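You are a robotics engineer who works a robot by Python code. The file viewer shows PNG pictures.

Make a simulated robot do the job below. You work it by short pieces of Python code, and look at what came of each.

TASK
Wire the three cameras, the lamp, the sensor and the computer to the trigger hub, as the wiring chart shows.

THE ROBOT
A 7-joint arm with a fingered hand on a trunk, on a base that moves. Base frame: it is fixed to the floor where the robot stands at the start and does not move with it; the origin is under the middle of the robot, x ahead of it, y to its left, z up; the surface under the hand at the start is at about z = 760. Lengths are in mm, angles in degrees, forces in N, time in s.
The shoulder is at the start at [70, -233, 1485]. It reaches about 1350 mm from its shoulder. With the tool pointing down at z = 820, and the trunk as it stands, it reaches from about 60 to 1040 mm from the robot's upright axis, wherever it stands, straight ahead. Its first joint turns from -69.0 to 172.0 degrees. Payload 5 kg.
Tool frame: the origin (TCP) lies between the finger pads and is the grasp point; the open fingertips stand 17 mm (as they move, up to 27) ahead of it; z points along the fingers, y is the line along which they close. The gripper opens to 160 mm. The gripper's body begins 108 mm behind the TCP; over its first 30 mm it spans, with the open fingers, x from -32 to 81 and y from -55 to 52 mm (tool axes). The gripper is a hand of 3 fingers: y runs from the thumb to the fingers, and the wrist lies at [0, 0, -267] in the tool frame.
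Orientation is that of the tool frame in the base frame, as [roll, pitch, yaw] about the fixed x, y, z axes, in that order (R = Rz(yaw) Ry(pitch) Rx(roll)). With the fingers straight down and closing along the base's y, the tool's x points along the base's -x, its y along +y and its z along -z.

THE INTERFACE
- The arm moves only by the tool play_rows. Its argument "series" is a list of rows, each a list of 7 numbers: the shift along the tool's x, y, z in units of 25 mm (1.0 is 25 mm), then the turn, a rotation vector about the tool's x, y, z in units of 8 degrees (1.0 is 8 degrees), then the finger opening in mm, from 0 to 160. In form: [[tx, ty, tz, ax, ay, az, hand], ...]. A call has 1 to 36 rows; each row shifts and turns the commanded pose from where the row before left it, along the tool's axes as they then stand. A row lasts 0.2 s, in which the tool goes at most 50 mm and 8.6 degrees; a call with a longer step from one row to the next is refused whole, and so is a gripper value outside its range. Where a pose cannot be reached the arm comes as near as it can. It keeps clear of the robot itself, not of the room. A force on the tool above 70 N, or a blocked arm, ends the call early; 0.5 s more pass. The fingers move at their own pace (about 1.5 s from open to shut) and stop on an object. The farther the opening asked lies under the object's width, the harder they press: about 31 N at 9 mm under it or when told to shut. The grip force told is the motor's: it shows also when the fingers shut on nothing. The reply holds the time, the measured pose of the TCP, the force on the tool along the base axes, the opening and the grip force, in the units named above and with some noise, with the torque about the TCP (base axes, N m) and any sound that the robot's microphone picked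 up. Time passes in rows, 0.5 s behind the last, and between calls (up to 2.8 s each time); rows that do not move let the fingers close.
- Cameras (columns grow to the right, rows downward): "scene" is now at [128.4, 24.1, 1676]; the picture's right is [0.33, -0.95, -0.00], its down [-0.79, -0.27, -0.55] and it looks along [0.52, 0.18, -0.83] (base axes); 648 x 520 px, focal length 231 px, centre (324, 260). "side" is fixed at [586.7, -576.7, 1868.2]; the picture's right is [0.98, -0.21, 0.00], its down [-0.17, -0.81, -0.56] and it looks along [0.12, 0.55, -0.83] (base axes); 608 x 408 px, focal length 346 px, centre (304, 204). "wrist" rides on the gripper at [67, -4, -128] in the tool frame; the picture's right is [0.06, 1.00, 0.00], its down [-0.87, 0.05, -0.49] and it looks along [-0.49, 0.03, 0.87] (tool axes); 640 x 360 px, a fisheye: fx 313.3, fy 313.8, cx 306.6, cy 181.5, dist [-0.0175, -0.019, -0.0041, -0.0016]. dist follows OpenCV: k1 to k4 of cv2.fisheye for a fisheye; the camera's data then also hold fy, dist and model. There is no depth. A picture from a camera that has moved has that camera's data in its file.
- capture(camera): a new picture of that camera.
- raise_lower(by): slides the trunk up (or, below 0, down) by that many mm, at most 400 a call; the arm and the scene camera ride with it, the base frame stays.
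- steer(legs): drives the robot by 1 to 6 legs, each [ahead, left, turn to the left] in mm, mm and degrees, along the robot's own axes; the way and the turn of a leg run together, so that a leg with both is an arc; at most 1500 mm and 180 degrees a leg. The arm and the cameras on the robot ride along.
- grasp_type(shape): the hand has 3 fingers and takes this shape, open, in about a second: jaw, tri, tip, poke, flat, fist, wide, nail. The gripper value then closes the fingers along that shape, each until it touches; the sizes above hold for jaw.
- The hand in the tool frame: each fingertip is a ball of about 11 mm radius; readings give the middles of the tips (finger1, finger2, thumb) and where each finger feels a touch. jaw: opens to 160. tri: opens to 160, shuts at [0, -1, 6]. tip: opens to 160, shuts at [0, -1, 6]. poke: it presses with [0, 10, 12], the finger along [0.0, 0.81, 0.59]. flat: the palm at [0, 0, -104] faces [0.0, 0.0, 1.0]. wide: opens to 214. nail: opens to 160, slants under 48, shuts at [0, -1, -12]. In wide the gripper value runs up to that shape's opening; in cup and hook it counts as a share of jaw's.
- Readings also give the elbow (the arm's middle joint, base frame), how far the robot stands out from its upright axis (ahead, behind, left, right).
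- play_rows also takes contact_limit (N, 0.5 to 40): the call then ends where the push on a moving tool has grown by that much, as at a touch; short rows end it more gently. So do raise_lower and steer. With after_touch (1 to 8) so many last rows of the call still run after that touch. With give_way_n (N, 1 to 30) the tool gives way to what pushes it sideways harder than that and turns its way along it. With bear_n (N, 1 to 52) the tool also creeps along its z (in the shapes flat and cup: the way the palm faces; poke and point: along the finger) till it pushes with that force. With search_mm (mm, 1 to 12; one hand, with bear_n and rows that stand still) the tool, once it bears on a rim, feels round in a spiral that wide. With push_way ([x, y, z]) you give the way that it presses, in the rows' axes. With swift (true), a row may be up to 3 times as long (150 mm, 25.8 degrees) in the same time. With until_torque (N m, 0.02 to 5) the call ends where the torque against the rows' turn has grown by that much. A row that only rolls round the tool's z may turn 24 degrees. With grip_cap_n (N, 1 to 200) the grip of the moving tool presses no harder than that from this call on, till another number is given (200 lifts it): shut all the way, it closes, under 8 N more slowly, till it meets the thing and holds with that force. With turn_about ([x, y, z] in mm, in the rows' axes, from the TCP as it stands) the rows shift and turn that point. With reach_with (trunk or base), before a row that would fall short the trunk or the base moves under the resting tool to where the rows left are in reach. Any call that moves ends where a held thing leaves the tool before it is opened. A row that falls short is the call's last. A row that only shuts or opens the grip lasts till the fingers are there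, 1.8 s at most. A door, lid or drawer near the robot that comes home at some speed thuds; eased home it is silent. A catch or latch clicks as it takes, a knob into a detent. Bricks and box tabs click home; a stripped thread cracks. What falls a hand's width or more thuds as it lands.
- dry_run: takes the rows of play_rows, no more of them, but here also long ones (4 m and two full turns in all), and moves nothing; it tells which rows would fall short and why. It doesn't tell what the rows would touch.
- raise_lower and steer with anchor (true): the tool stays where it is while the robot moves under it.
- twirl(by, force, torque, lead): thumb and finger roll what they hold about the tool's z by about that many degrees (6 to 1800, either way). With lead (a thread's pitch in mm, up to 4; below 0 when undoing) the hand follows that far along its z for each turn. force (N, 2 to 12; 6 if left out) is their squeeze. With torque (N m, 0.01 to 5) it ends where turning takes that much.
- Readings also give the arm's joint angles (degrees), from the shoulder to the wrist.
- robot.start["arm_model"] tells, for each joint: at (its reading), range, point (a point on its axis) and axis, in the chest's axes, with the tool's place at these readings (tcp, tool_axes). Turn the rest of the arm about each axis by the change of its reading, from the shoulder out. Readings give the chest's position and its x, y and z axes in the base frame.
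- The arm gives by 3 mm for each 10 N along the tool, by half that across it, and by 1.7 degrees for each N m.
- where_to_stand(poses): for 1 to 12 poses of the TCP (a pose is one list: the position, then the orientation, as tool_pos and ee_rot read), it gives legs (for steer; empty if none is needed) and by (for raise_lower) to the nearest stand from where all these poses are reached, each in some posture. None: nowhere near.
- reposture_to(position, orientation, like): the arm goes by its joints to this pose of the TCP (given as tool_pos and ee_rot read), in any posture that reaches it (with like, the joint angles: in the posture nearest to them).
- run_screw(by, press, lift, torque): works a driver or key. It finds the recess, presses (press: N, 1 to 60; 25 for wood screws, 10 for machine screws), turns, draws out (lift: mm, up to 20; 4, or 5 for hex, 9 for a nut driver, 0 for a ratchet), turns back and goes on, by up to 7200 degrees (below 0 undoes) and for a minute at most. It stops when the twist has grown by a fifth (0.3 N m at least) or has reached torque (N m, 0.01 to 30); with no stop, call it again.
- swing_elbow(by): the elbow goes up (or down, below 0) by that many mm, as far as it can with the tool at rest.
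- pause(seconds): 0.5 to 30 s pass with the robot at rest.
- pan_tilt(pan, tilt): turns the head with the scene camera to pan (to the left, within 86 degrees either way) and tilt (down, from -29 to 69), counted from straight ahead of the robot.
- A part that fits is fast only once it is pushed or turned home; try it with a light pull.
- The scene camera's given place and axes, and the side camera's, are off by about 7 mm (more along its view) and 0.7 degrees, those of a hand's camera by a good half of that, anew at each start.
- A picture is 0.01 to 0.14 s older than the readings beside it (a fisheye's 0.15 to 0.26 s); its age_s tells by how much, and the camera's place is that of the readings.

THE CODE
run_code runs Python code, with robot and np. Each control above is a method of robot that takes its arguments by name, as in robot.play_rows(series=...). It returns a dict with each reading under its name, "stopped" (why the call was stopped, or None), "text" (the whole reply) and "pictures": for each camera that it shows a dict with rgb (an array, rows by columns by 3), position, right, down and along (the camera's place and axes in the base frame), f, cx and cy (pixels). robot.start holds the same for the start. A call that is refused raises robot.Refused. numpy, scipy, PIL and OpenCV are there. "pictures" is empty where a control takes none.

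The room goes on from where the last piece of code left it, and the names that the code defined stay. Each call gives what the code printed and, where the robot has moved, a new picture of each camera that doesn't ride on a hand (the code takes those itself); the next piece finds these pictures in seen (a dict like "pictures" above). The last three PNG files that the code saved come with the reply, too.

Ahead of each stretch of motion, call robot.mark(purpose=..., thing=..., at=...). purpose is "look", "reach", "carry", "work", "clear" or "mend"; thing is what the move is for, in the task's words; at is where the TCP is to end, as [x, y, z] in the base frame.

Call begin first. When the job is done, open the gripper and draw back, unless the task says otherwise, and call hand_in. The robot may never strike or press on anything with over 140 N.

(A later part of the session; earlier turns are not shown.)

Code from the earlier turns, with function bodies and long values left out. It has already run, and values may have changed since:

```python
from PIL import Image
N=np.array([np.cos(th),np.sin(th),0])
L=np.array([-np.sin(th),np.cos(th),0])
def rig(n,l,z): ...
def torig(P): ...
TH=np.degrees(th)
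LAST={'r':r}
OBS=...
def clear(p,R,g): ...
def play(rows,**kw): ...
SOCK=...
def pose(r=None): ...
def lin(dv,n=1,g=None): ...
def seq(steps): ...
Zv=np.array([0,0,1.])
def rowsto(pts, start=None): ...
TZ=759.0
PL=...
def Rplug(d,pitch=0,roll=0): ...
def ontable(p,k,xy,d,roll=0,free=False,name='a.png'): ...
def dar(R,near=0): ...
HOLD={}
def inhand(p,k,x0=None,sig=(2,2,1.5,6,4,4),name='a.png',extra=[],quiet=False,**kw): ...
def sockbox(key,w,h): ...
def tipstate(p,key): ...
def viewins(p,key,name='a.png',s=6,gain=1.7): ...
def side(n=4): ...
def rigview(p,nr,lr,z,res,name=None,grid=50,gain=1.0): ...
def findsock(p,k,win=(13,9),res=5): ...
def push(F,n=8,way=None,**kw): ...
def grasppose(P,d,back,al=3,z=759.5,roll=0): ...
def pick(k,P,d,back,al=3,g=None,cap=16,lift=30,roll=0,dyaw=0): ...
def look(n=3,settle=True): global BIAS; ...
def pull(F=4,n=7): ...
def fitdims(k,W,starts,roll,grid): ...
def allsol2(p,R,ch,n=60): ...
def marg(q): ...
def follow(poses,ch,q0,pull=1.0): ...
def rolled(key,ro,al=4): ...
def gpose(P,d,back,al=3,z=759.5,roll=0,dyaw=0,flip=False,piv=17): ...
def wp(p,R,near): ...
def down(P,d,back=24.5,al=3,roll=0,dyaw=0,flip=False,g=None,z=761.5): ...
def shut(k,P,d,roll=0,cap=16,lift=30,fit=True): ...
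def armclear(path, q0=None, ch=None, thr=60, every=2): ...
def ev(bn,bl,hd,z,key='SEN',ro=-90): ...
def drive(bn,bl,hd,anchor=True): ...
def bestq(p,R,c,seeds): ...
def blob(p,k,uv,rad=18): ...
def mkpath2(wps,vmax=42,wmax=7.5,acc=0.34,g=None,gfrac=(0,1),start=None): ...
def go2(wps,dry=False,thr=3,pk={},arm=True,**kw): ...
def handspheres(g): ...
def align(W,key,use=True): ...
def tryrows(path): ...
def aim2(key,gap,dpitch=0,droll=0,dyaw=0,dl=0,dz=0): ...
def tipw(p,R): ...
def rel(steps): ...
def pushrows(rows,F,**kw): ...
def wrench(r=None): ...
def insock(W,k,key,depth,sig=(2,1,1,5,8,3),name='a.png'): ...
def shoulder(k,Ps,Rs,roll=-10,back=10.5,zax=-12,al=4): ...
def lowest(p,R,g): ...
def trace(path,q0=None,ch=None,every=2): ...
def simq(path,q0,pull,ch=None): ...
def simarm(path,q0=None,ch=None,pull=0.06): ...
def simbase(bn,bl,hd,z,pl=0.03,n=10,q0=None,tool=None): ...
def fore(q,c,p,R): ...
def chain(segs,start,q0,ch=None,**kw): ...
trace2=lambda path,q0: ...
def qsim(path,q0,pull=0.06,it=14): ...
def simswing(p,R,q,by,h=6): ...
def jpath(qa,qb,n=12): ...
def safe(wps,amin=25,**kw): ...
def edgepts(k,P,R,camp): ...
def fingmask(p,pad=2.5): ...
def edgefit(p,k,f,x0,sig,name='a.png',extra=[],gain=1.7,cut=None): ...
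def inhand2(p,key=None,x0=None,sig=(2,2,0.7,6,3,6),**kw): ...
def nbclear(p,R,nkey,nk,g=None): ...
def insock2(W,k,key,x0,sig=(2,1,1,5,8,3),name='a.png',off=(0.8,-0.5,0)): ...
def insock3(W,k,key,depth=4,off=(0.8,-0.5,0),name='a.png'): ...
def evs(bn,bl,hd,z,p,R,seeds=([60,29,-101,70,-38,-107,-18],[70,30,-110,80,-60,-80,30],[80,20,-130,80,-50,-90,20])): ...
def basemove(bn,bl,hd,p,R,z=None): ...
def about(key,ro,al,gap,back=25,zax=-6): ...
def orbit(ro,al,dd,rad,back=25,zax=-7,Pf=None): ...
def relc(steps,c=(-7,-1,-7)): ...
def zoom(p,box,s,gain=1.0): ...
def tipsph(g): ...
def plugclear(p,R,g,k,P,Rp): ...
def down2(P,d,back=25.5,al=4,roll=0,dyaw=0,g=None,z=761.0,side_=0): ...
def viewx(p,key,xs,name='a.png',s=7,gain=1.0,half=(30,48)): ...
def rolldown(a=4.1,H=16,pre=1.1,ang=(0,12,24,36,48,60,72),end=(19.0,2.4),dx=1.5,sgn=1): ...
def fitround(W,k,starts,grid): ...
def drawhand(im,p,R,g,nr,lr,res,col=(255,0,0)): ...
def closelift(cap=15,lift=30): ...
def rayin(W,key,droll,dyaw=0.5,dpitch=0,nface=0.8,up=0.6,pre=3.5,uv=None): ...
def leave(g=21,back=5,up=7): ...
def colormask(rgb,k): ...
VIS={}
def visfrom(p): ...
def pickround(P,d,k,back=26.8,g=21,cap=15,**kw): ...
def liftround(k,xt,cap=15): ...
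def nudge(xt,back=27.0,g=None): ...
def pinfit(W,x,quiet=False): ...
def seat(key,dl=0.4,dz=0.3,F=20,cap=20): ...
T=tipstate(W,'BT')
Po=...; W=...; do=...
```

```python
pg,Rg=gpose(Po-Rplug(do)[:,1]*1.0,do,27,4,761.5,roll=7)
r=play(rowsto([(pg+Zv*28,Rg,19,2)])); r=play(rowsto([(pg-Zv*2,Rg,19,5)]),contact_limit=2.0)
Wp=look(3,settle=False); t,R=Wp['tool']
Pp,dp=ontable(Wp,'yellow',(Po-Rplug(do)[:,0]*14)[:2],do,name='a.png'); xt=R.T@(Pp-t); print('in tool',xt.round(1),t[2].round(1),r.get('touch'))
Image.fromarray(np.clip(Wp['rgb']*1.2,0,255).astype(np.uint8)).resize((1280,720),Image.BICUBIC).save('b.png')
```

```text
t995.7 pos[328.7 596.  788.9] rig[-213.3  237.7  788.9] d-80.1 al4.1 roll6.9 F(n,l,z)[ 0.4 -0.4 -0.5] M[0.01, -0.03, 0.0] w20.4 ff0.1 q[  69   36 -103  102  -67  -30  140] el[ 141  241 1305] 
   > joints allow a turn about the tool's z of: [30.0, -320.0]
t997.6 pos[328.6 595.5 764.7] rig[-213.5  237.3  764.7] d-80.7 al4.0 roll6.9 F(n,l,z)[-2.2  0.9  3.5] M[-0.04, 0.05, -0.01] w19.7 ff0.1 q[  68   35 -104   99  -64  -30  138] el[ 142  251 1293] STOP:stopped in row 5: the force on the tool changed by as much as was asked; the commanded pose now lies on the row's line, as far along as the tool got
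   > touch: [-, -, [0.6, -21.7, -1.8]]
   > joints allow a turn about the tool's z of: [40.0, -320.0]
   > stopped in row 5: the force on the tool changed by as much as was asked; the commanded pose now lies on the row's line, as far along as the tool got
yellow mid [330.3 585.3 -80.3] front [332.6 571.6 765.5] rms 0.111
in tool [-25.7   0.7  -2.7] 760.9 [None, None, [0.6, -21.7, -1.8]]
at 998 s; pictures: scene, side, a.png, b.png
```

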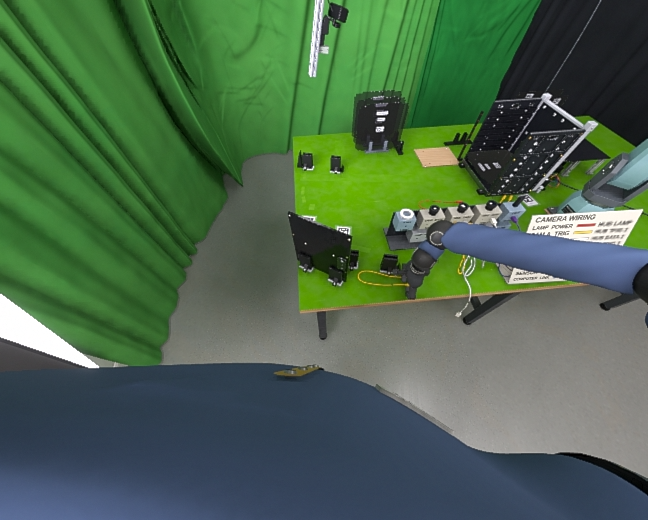

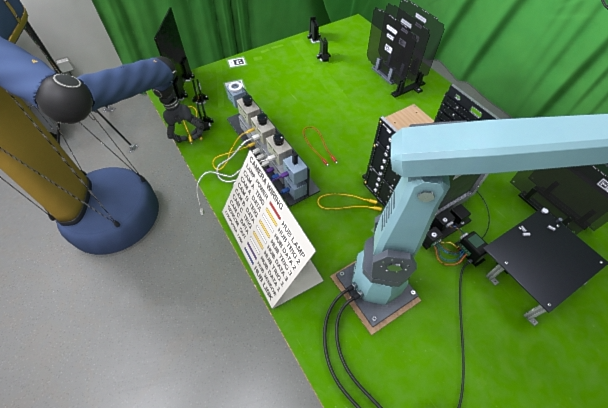

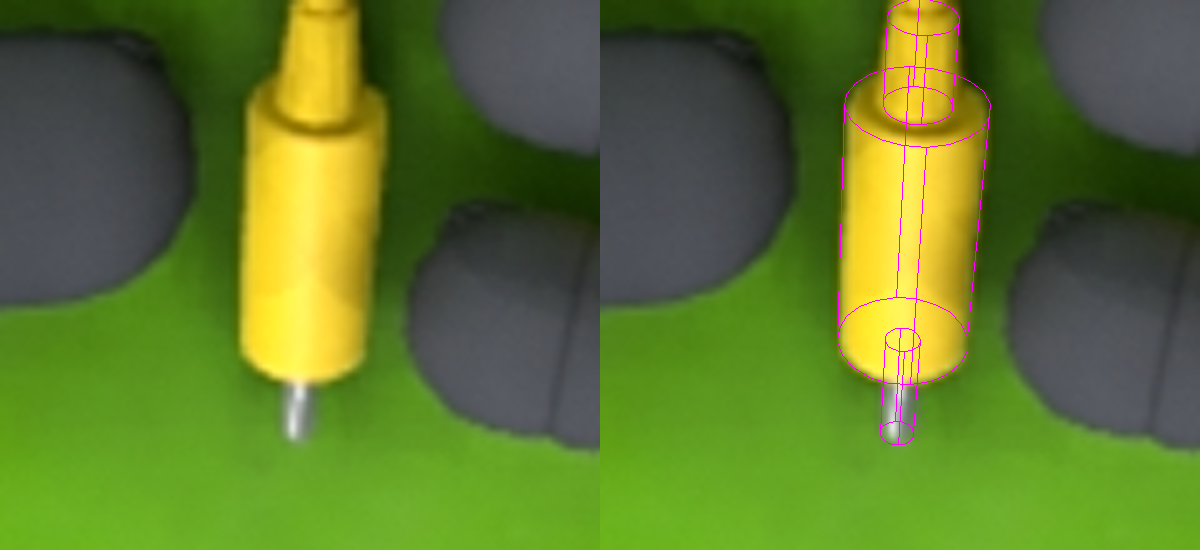

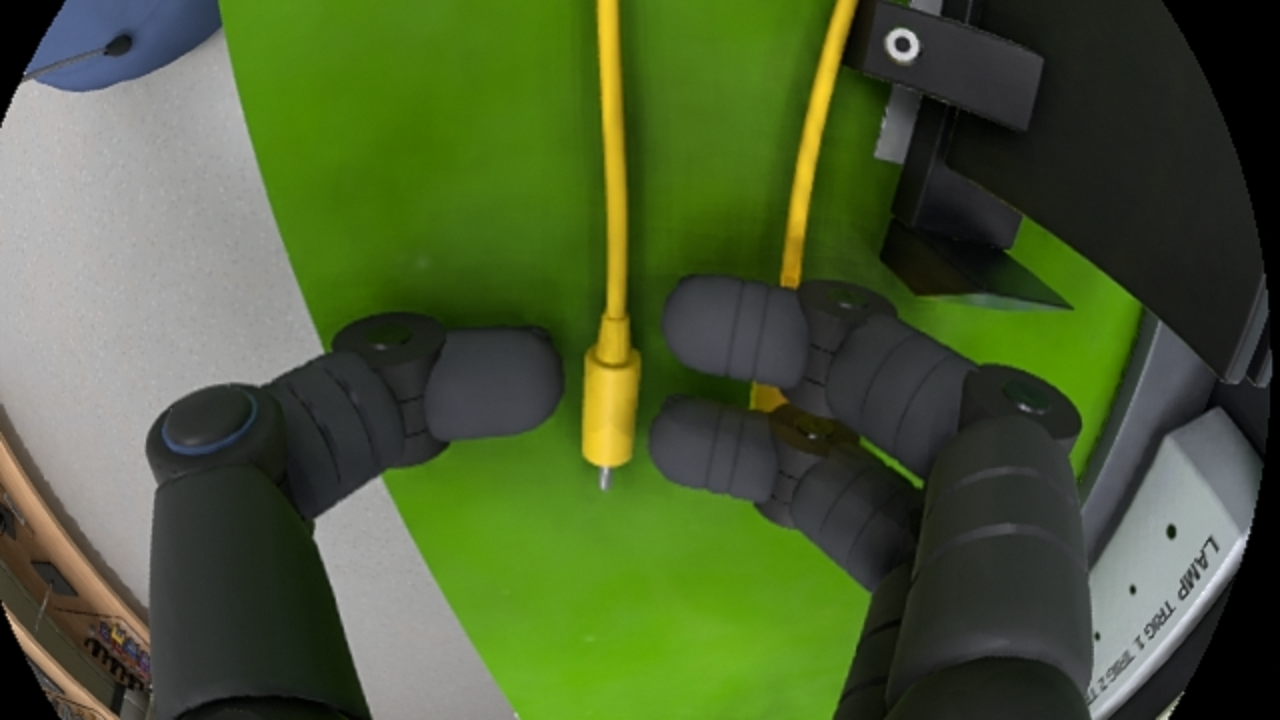

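```python
p,R=pose(); play(lin((R[:,0]*1.2+R[:,1]*0.8)*[1,1,0]+Zv*0.3,1,16))
robot.mark(purpose='carry',thing='yellow plug for hub TRIG 2',at=[float(v) for v in rig(-26,60,806)])
r=play(lin([0,0,0],1,0),bear_n=3,grip_cap_n=5)
r=play(seq([(0*Zv,1,0),(Zv*14,2,0),(Zv*16,1,0)]),grip_cap_n=11)
HOLD.update(k='yellow',x=np.array([-27,-1.2,-3.4,0,5.5,0]))
def meas(W,name='a.png'):
    VIS['m']=visfrom(W); x=inhand(W,HOLD['k'],sig=(2,2,0.7,6,2,0.1),name=None); HOLD['x']=pinfit(W,x); viewx(W,None,[HOLD['x']],name=name,half=(32,56),s=6,gain=1.3); print(LAST['r']['finger_force'],LAST['r']['width'],LAST['r'].get('touch'))
W=look(4); meas(W)
```

```text
t998.3 pos[329.9 596.8 759. ] rig[-211.9  238.1  759. ] d-80.8 al4.0 roll7.0 F(n,l,z)[ 0.4  0.8 -0.3] M[0.0, 0.02, -0.01] w14.1 ff0.0 q[  68   35 -104   99  -64  -31  138] el[ 140  252 1290] 
   > touch: [-, -, [1.7, -19.0, -1.6]]
   > joints allow a turn about the tool's z of: [40.0, -320.0]
t1000.0 pos[329.5 596.5 758.9] rig[-212.4  237.9  758.9] d-80.8 al4.0 roll7.0 F(n,l,z)[-0.4  1.2  3.1] M[-0.01, 0.0, 0.03] w4.1 ff4.9 q[  67   35 -104   99  -64  -31  138] el[ 140  252 1290] 
   > touch: [[12.5, 1.0, -7.0], [-15.1, 5.5, -8.0], [0.0, -6.7, -9.5]]
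   > joints allow a turn about the tool's z of: [40.0, -320.0]
t1001.3 pos[330.1 597.3 787.6] rig[-211.6  238.5  787.6] d-80.8 al4.0 roll7.2 F(n,l,z)[ 0.3  0.1 -0.3] M[0.02, -0.03, 0.02] w2.0 ff11.2 q[  69   36 -103  102  -67  -30  140] el[ 140  244 1304] 
   > touch: [[10.3, 1.2, -4.1], [-19.2, 4.5, -4.0], [-3.8, -5.5, -3.5]]
   > joints allow a turn about the tool's z of: [30.0, -330.0]
in hand [-25.9  -0.9  -2.4   2.3   5.8  -0. ] rms 0.102
pin fit [-26.1  -1.4  -2.5   1.3   5.    0. ] width px 7.1
11.2 1.6 [[9.7, 0.8, -4.1], [-19.3, 5.2, -2.2], [-3.8, -7.6, -4.0]]
at 1002 s; pictures: scene, side, a.png
```

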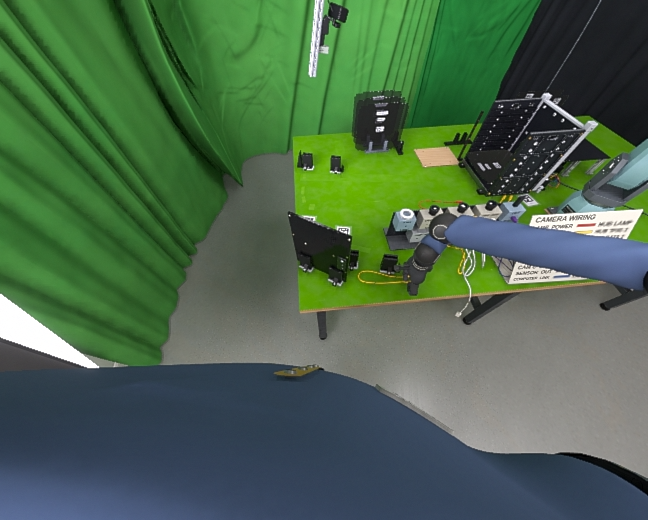

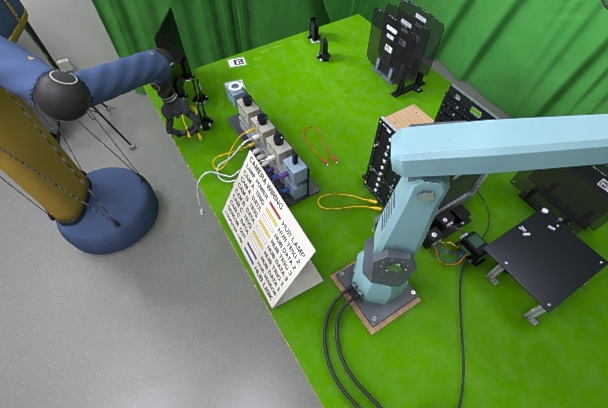

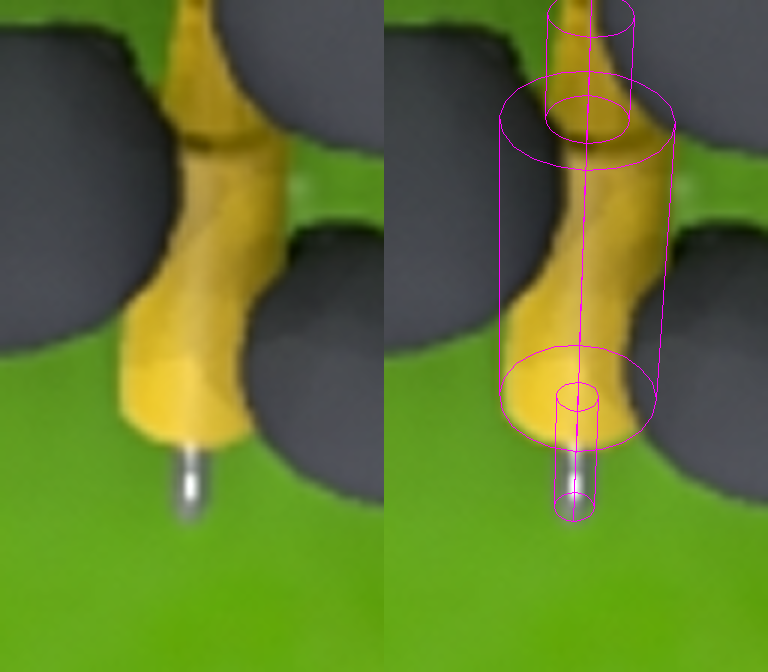

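```python
pa,Ra=aim2('hT2',9,droll=-15,dz=1.5,dyaw=1); print(np.round(dar(Ra,20),1))
pf,Rf=aim2('hT2',-14,droll=-15,dyaw=1); print({k:round(v) for k,v in clear(pf,Rf,3).items() if v<30},plugclear(pf,Rf,3,'yellow',rig(0.8,*SOCK['hT3']),Rplug(TH)))
wps=[(rig(-208,170,803),-66,5,2),(rig(-170,100,815),-25,5,-6),(rig(-100,68,815),10,6,-13),(pa-N*10+Zv*2,Ra),(pa,Ra)]
r=safe(wps,vmax=34,acc=0.3)
W=look(5); VIS['m']=visfrom(W); x=inhand(W,'yellow',sig=(1,1,0.7,4,2,0.1),name=None); print(findsock(W,'hT2',win=(8,8))); tipstate(W,'hT2'); viewx(W,'hT2',[HOLD['x'],x],half=(32,56),s=6,gain=1.5)
Image.fromarray(np.clip(W['rgb']*1.2,0,255).astype(np.uint8)).resize((1280,720),Image.BICUBIC).save('b.png')
```

```text
[ 19.7   5.4 -14.9]
{'rig': -1, 'lens': 14} 5.1
arm ('lens', 76, 0.0, array([  78.,   27., -112.,   72.,  -62.,  -18.,   23.]), array([-424.,   11., 1363.]))
near: {'rig': (22, 16), 'clamp1': (17, 0)}
t1005.8 pos[545.6 487.8 806.8] rig[-46.6  61.8 806.8] d19.7 al5.7 roll-14.8 F(n,l,z)[ 0.5 -0.1 -0.6] M[0.06, 0.01, 0.01] w1.5 ff10.9 q[  82   26 -120   74  -58  -14   27] el[ 219  322 1395] 
   > touch: [[10.2, 1.2, -3.8], [-18.9, 5.5, -4.1], [-3.8, -6.6, -4.2]]
   > joints allow a turn about the tool's z of: [160.0, -210.0]
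in hand [-26.2  -1.6  -2.5   1.1   5.   -0. ] rms 0.034
(array([296.98012047, 249.17937556]), (0.88, 1.77), (4.2, 4.2))
tip n -6.3 dl 1.6 dz 2.9  yaw/pitch/roll [  1.2  -0.4 -15. ]
at 1006 s; pictures: scene, side, a.png, b.png
```

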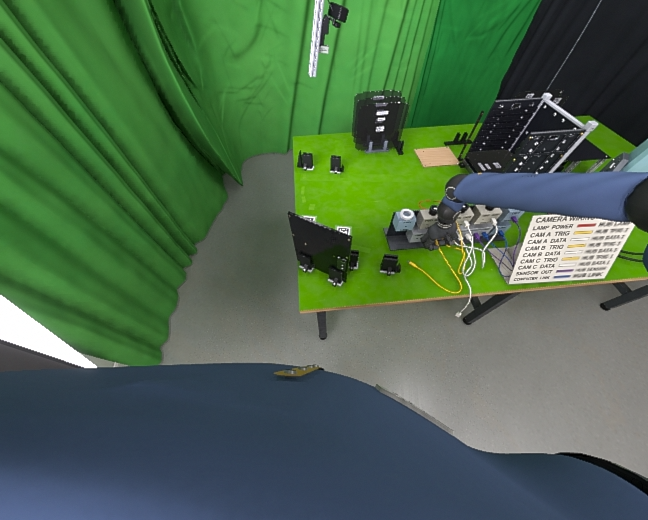

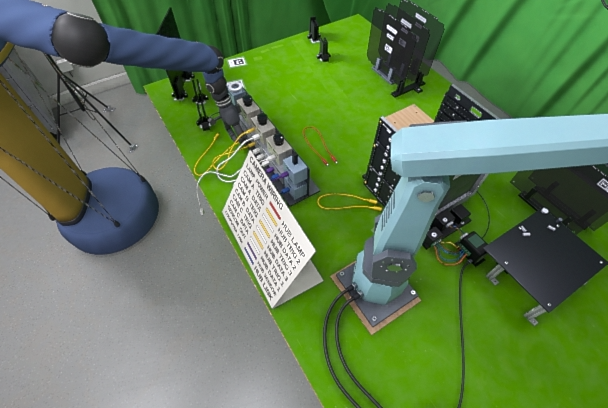

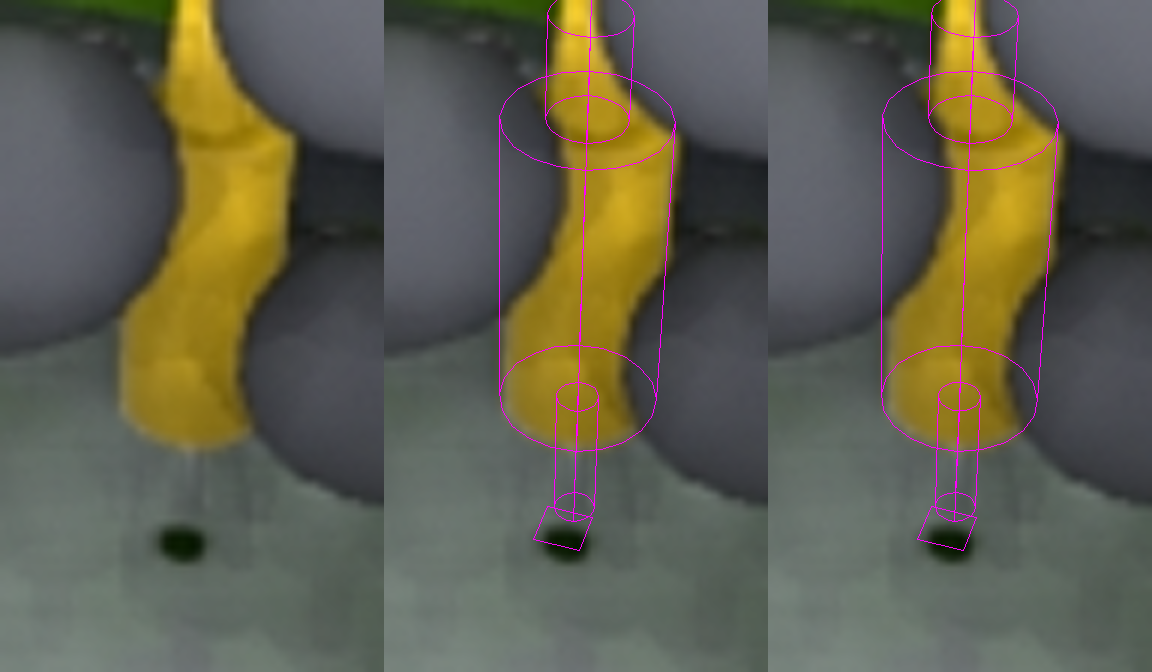

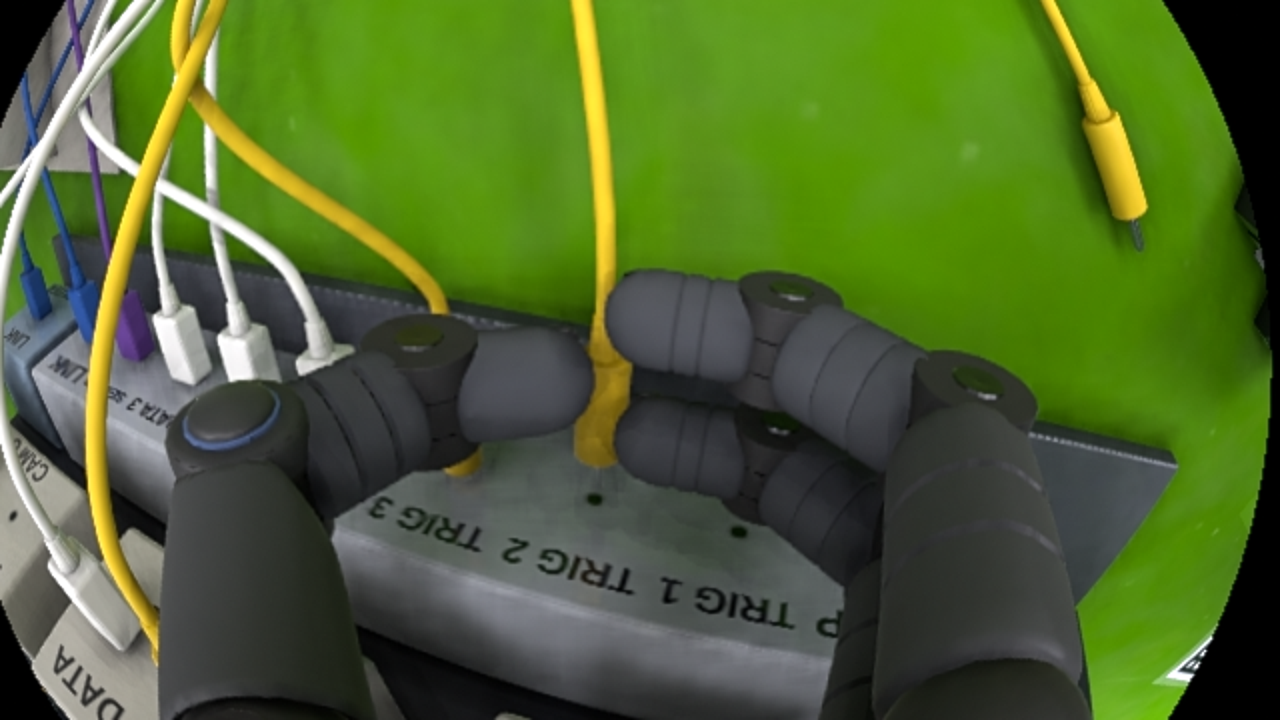

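```python
robot.mark(purpose='work',thing='yellow plug into hub TRIG 2',at=[float(v) for v in rig(-25,60,806)])
r=rayin(W,'hT2',-15,dyaw=0.8,nface=1.0,up=0.4)
W=look(4); tipstate(W,'hT2'); wrench(); viewx(W,'hT2',[HOLD['x']],half=(32,56),s=6,gain=1.7)
```

```text
socket [1.   0.66 1.29]
t1007.2 pos[554.  490.  806.8] rig[-37.9  61.  806.8] d19.6 al5.2 roll-14.6 F(n,l,z)[-0.1  0.4  0.7] M[0.02, 0.0, -0.01] w1.5 ff10.7 q[  82   25 -119   73  -59  -13   26] el[ 224  325 1395] 
   > touch: [[10.4, 0.9, -4.7], [-18.9, 5.6, -3.5], [-3.5, -7.4, -4.2]]
   > joints allow a turn about the tool's z of: [160.0, -210.0]
t1008.4 pos[556.1 489.9 803.9] rig[-36.   60.2 803.9] d19.7 al5.1 roll-14.7 F(n,l,z)[-0.   1.1 -0.8] M[-0.01, 0.01, 0.03] w1.5 ff11.0 q[  82   24 -119   72  -59  -13   26] el[ 221  330 1392] STOP:stopped in row 2: the force on the tool changed by as much as was asked; the commanded pose now lies on the row's line, as far along as the tool got
   > touch: [[9.7, 0.5, -4.2], [-18.7, 5.1, -5.2], [-3.0, -5.6, -4.2]]
   > joints allow a turn about the tool's z of: [170.0, -210.0]
   > stopped in row 2: the force on the tool changed by as much as was asked; the commanded pose now lies on the row's line, as far along as the tool got
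tip n 2.3 dl -0.1 dz -0.7  yaw/pitch/roll [  0.8   0.1 -14.9]
F nlz [ 0.1  0.7 -0.7] M nlz [-0.01  0.01  0.04]
at 1009 s; pictures: scene, side, a.png
```

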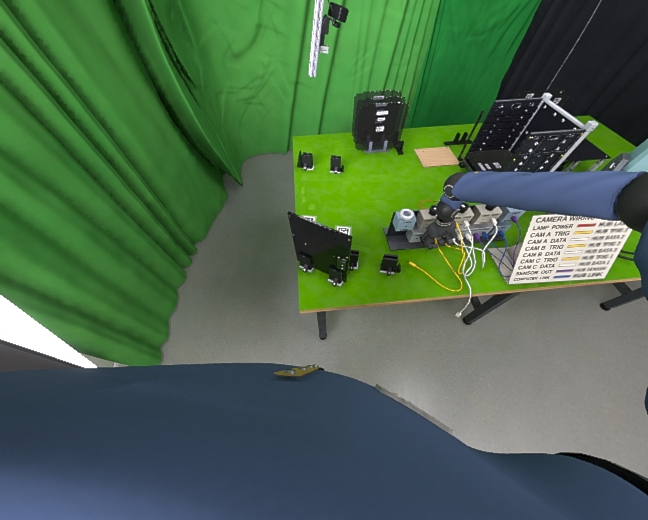

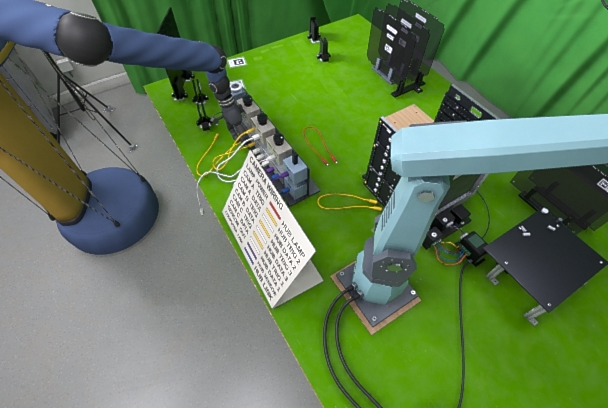

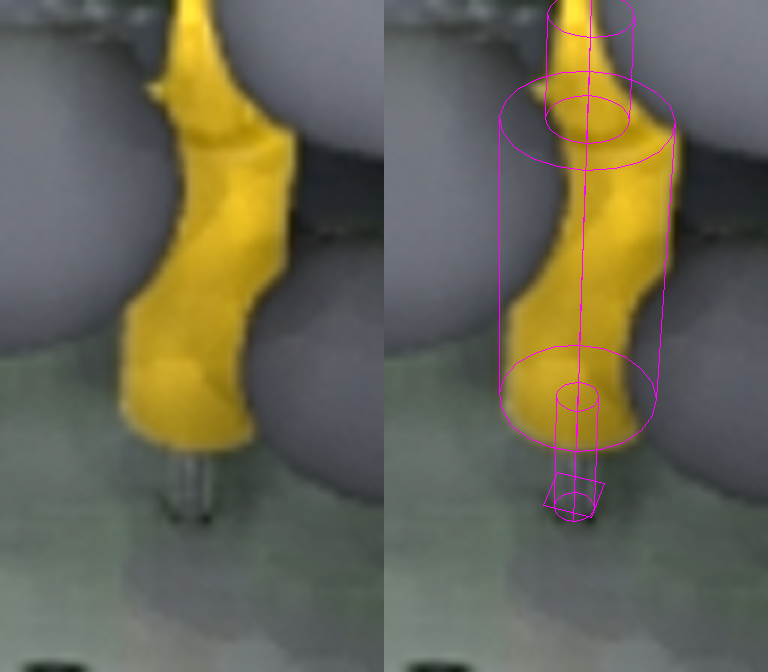

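```python
def seat(key,dl=0.3,dz=0.3,F=21,cap=20,dl2=1.3,dz2=0.7):
    r=pushrows(seq([(L*dl+Zv*dz,1,None),(0*Zv,5,None)]),7); wrench()
    W=look(3,settle=False); T=tipstate(W,key); viewx(W,key,[HOLD['x']],half=(32,56),s=6,gain=1.5,name='c.png')
    if T[0]>3.0:
        r=pushrows(seq([(Zv*dz2+L*dl2,3,None),(0*Zv,9,None)]),F,grip_cap_n=cap); wrench()
        W=look(3,settle=False); T=tipstate(W,key); viewx(W,key,[HOLD['x']],half=(32,56),s=6,gain=1.5)
    return r
r=seat('hT2',dl=0.2,dz=0.2)
```

```text
t1010.5 pos[559.1 492.8 803. ] rig[-32.2  61.9 803. ] d19.7 al5.2 roll-14.8 F(n,l,z)[-3.2  1.8 -0.8] M[0.0, 0.01, 0.07] w1.5 ff11.2 q[  82   24 -119   71  -59  -13   26] el[ 222  339 1390] 
   > mean force: [-4.53, 0.24, -0.45]
   > touch: [[10.4, 1.5, -3.5], [-18.8, 5.0, -4.3], [-1.1, -5.6, -4.3]]
   > joints allow a turn about the tool's z of: [170.0, -210.0]
F nlz [-4.2  1.8 -0.4] M nlz [0.   0.01 0.07]
tip n 5.9 dl -0.8 dz 0.3  yaw/pitch/roll [  0.8   0.1 -14.9]
t1013.5 pos[564.5 490.9 807.1] rig[-27.8  58.2 807.1] d19.7 al4.9 roll-14.7 F(n,l,z)[-17.7   1.7   2.5] M[0.03, -0.05, 0.02] w0.1 ff19.9 q[  82   23 -119   69  -59  -12   25] el[ 224  345 1388] 
   > mean force: [-18.07, -4.53, 1.1]
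   > touch: [[12.0, 1.3, -4.2], [-19.3, 4.4, -3.6], [-1.1, -5.7, -3.9]]
   > joints allow a turn about the tool's z of: [170.0, -210.0]
F nlz [-18.5   1.9   1.1] M nlz [ 0.01 -0.06  0.02]
tip n 12.2 dl -1.1 dz -1.5  yaw/pitch/roll [  0.7   0.3 -14.9]
at 1013 s; pictures: scene, side, c.png, a.png
```

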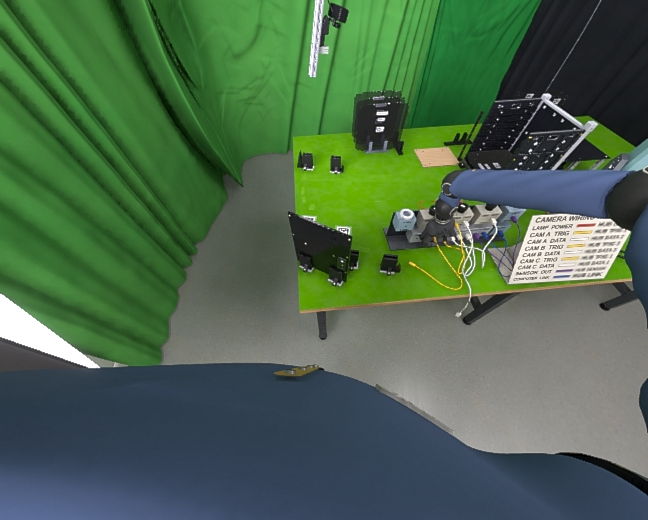

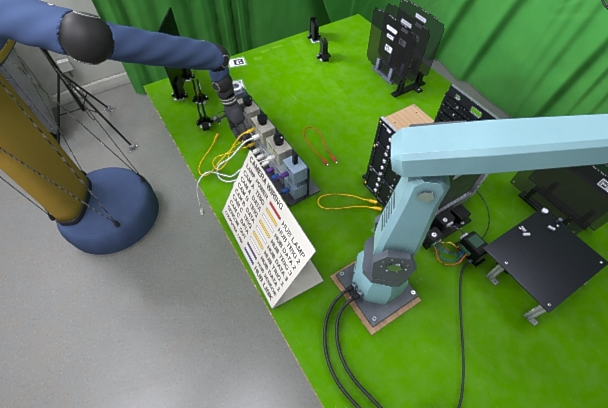

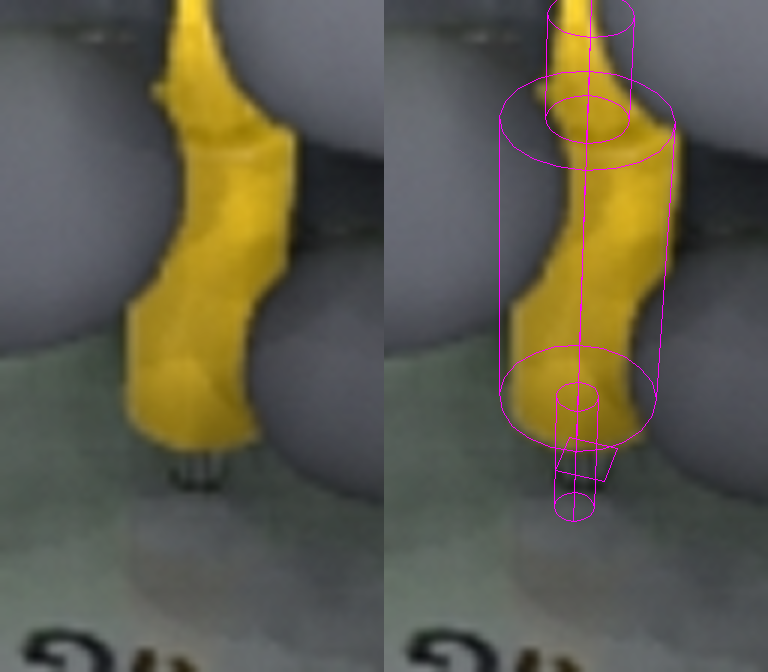

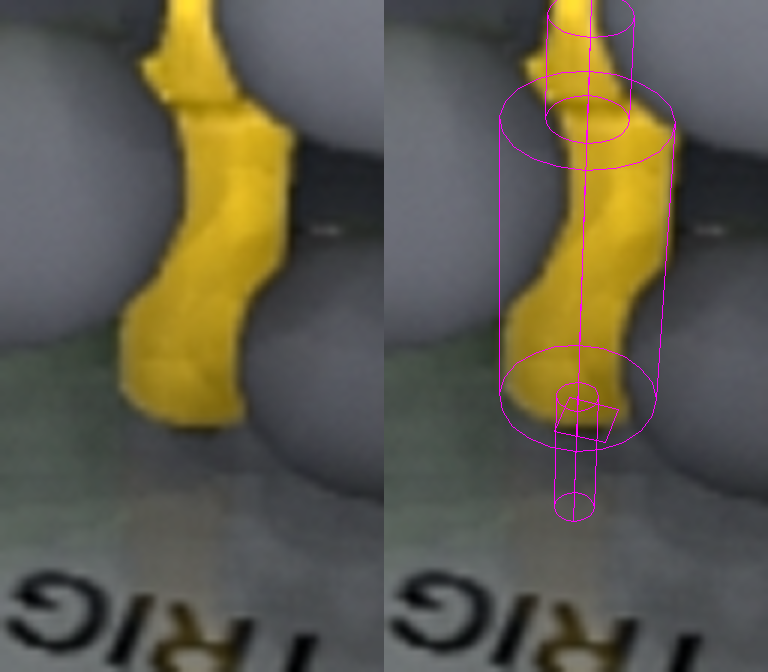

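```python
W=look(3,settle=False); T=tipstate(W,'hT2'); viewx(W,'hT2',[HOLD['x']],half=(50,80),s=5,gain=1.5,name='a.png')
from PIL import Image
Image.fromarray(np.clip(W['rgb']*1.3,0,255).astype('uint8')).resize((1280,720)).save('b.png')
print(LAST['r']['text'])
```

```text
tip n 12.2 dl -1.1 dz -1.5  yaw/pitch/roll [  0.7   0.3 -14.9]
time_s: 1013.5
tool_pos: [563.9, 492.8, 804.6]
ee_rot: [-165.2, 4.7, -159.1]
wrist_force: [-17.2, -4.5, 2.5]
mean force: [-18.07, -4.53, 1.1]
moment: [0.03, -0.05, 0.02]
width: 0.1
finger_force: 19.9
shape: nail
fingertips: [[15.2, 7.9, -11.3], [-14.8, 11.6, -11.0], [0.4, -14.3, -13.0]]
touch: [[12.0, 1.3, -4.2], [-19.3, 4.4, -3.6], [-1.1, -5.7, -3.9]]
joint angles: [81.5, 23.2, -118.9, 69.2, -59.1, -12.2, 25.2]
elbow: [224.1, 345.2, 1387.8]
joints allow a turn about the tool's z of: [170.0, -210.0]
trunk travel left (down, up): [-874.0, 66.0]
robot x, y, heading: [-335.9, 808.3, -4.1]
stands out: [954.0, 280.0, 280.0, 530.0]
chest position: [-328.0, 801.4, 1482.7]
chest axes: [[0.9977, -0.0672, -0.0041], [0.0672, 0.9977, 0.0036], [0.0038, -0.0039, 1.0]]
head pan, tilt: [19.0, 56.4]
at 1013 s; pictures: a.png, b.png
```

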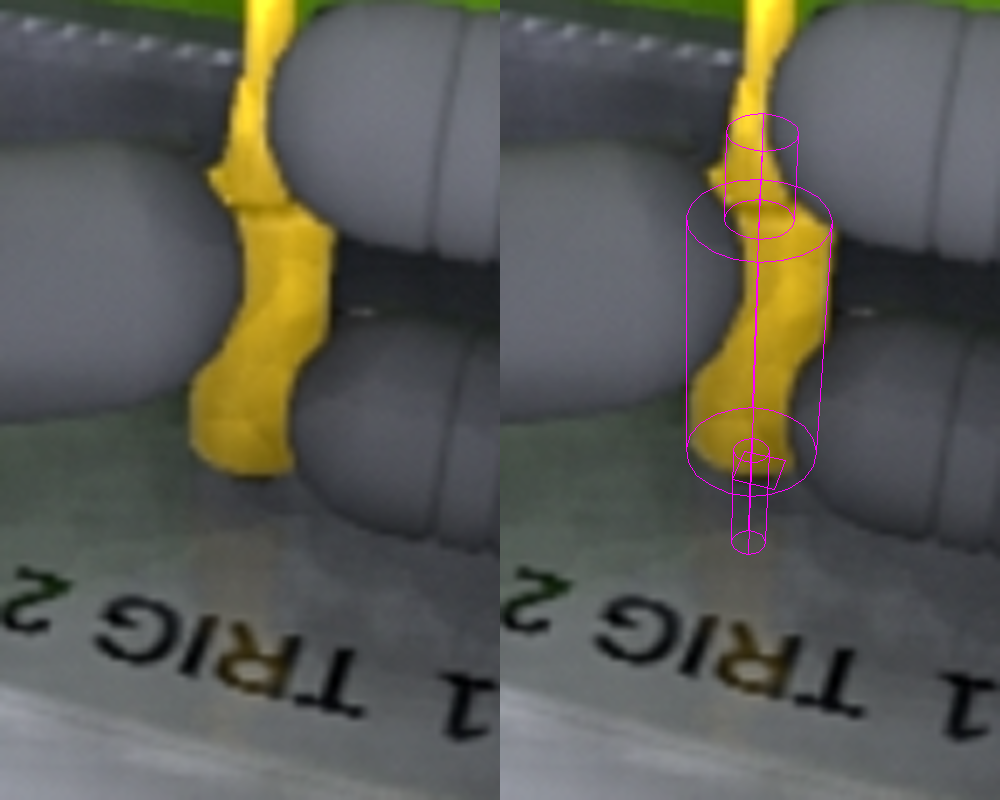

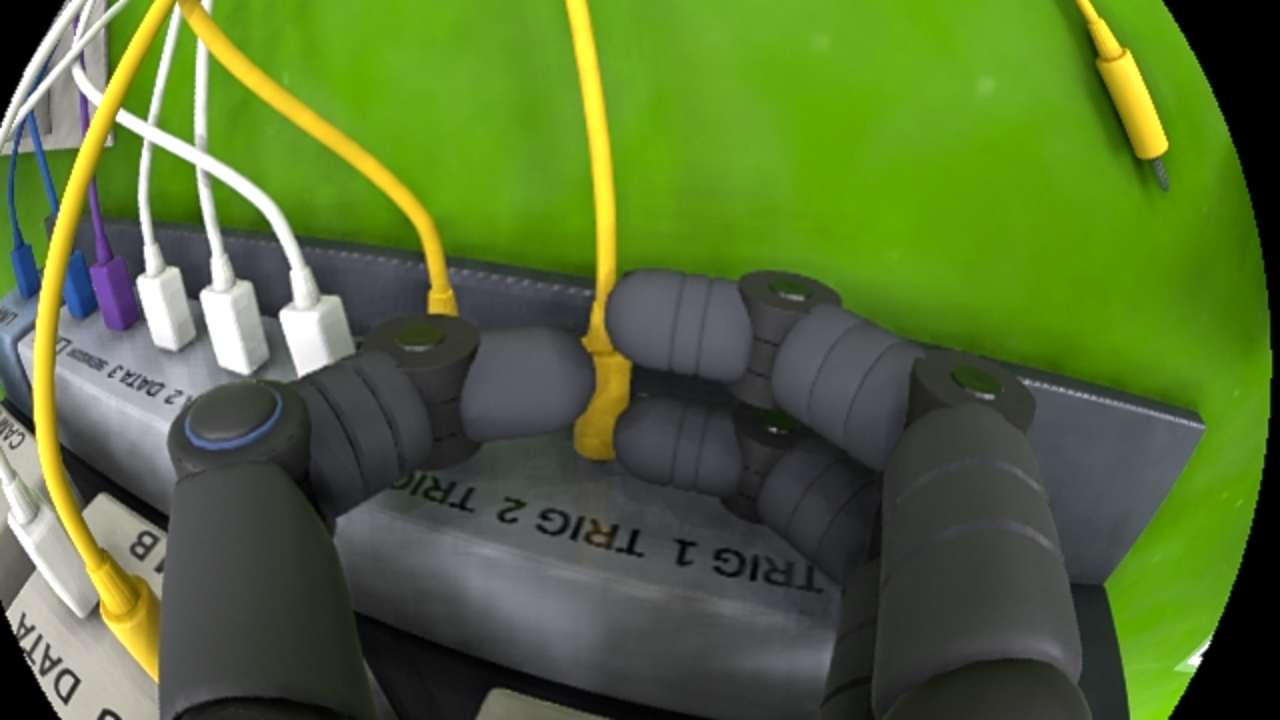

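```python
p,R=pose()
robot.mark(purpose='work',thing='yellow trigger plug into hub TRIG 2',at=[float(v) for v in p+N*4])
r=pushrows(seq([(L*1.0+Zv*0.5,3,None),(0*Zv,9,None)]),22,grip_cap_n=22); wrench(); print(r['touch'],r['fingertips'])
W=look(3,settle=False); T=tipstate(W,'hT2'); viewx(W,'hT2',[HOLD['x']],half=(40,70),s=5,gain=1.5,name='a.png')
```

```text
t1016.2 pos[568.2 494.6 803.2] rig[-23.   60.4 803.2] d19.8 al4.9 roll-14.7 F(n,l,z)[-20.7   1.1   2.9] M[-0.02, -0.05, 0.08] w0.1 ff21.9 q[  81   23 -119   68  -59  -12   25] el[ 228  347 1385] 
   > mean force: [-19.59, -6.48, 2.83]
   > touch: [[12.4, 0.2, -3.9], [-19.8, 5.1, -3.1], [-1.9, -6.8, -4.0]]
   > joints allow a turn about the tool's z of: [170.0, -210.0]
F nlz [-20.6   0.6   2.8] M nlz [-0.04 -0.04  0.08]
[[12.4, 0.2, -3.9], [-19.8, 5.1, -3.1], [-1.9, -6.8, -4.0]] [[15.2, 7.9, -11.3], [-14.8, 11.6, -11.0], [0.4, -14.3, -13.0]]
tip n 15.8 dl -0.6 dz -0.1  yaw/pitch/roll [  0.8   0.4 -14.9]
at 1016 s; pictures: scene, side, a.png
```

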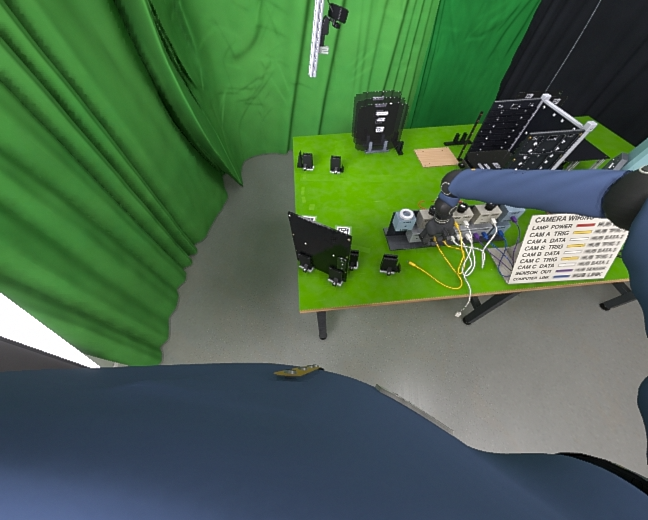

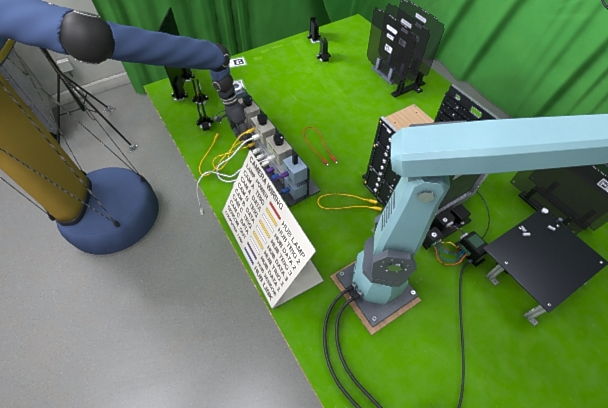

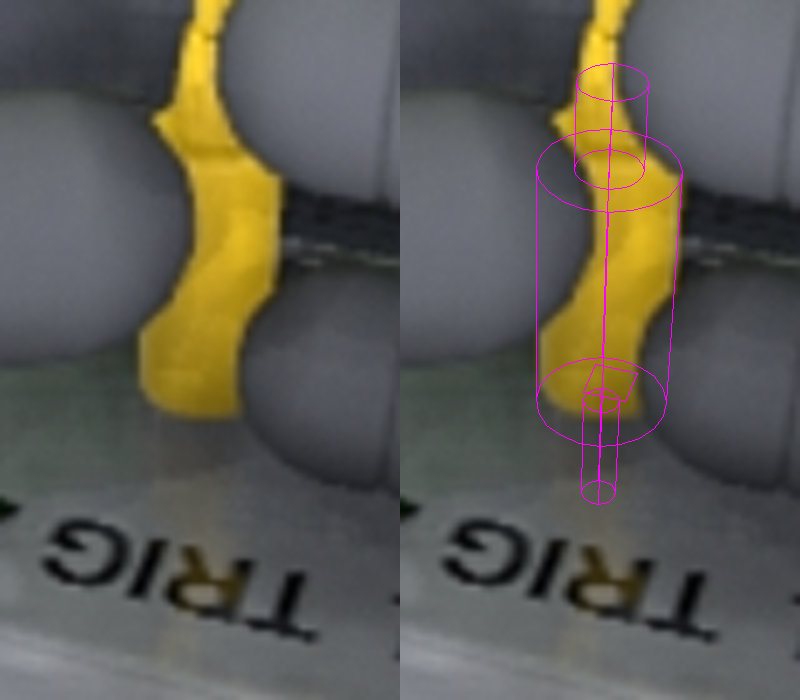

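```python
p,R=pose()
robot.mark(purpose='mend',thing='yellow trigger plug in hub TRIG 2',at=[float(v) for v in p-N*9])
r=play(seq([(-N*5.5,2,0),(0*Zv,1,19),(-N*6.0,1,19),(0*Zv,2,19)])); wrench()
W=look(3,settle=False); T=tipstate(W,'hT2')
x=HOLD['x'].copy(); viewx(W,'hT2',[x],half=(40,70),s=5,gain=1.5,name='a.png')
```

```text
t1018.3 pos[564.  492.7 805.1] rig[-27.7  60.  805.1] d19.6 al5.2 roll-14.7 F(n,l,z)[ 0.5 -0.6 -0.3] M[0.01, -0.02, -0.01] w19.4 ff0.1 q[  82   24 -118   70  -59  -13   26] el[ 224  340 1390] 
   > mean force: [0.24, 0.11, 0.19]
   > joints allow a turn about the tool's z of: [170.0, -210.0]
   > heard: snap
F nlz [0.3 0.  0.2] M nlz [ 0.   -0.02 -0.01]
tip n 12.1 dl 0.9 dz -0.2  yaw/pitch/roll [  0.8   0.1 -14.8]
at 1018 s; pictures: scene, side, a.png
```

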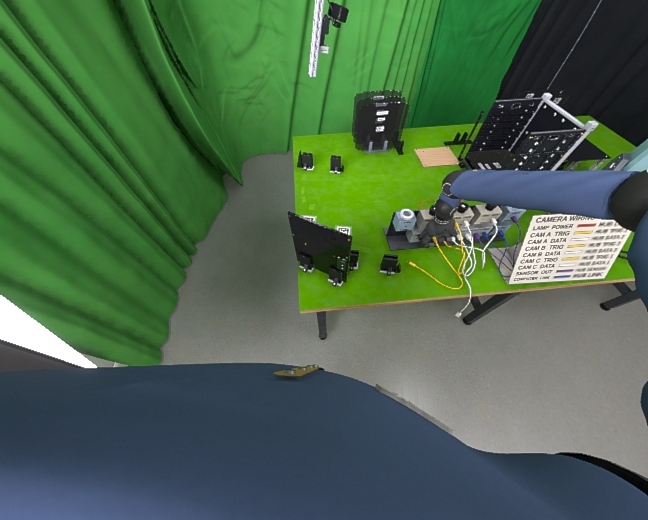

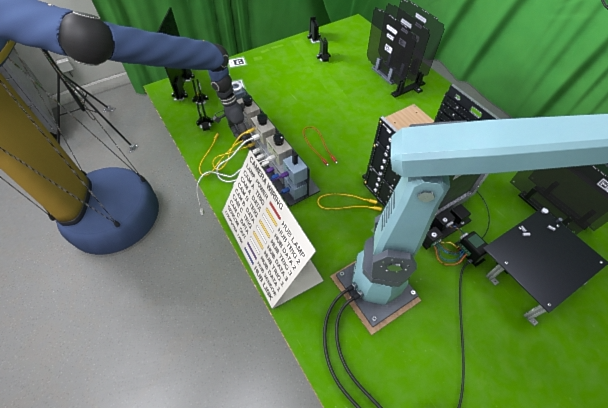

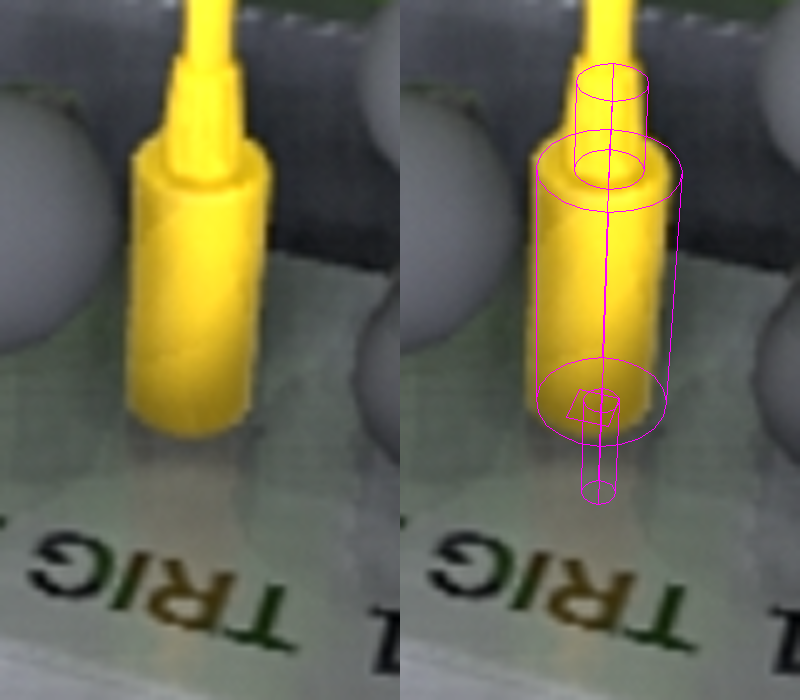

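```python
W=look(6,settle=False)
x,Pp,Rp=insock3(W,'yellow','hT2',depth=12.5,off=(0.8,-0.5,0),name='a.png')
Image.fromarray(np.clip(W['rgb']*1.4,0,255).astype('uint8')[100:300,130:400]).resize((1350,1000),Image.BICUBIC).save('b.png')
print(PL['yellow'])
```

```text
in socket depth,dl,dz,yaw,pitch,roll [ 9.6  1.8 -0.1 -2.2  2.7  1.1] 0.29 52
front in tool [-24.4  -0.8  -3.1] rear [ 3.1 -0.4 -7.1]
{'w': 13.0, 'h': 13.0, 'L': 27.8, 'tw': 3.5, 'th': 3.5, 'tl': 13.2, 'rl': 9, 'rr': 3.1, 'round': True}
at 1018 s; pictures: a.png, b.png
```

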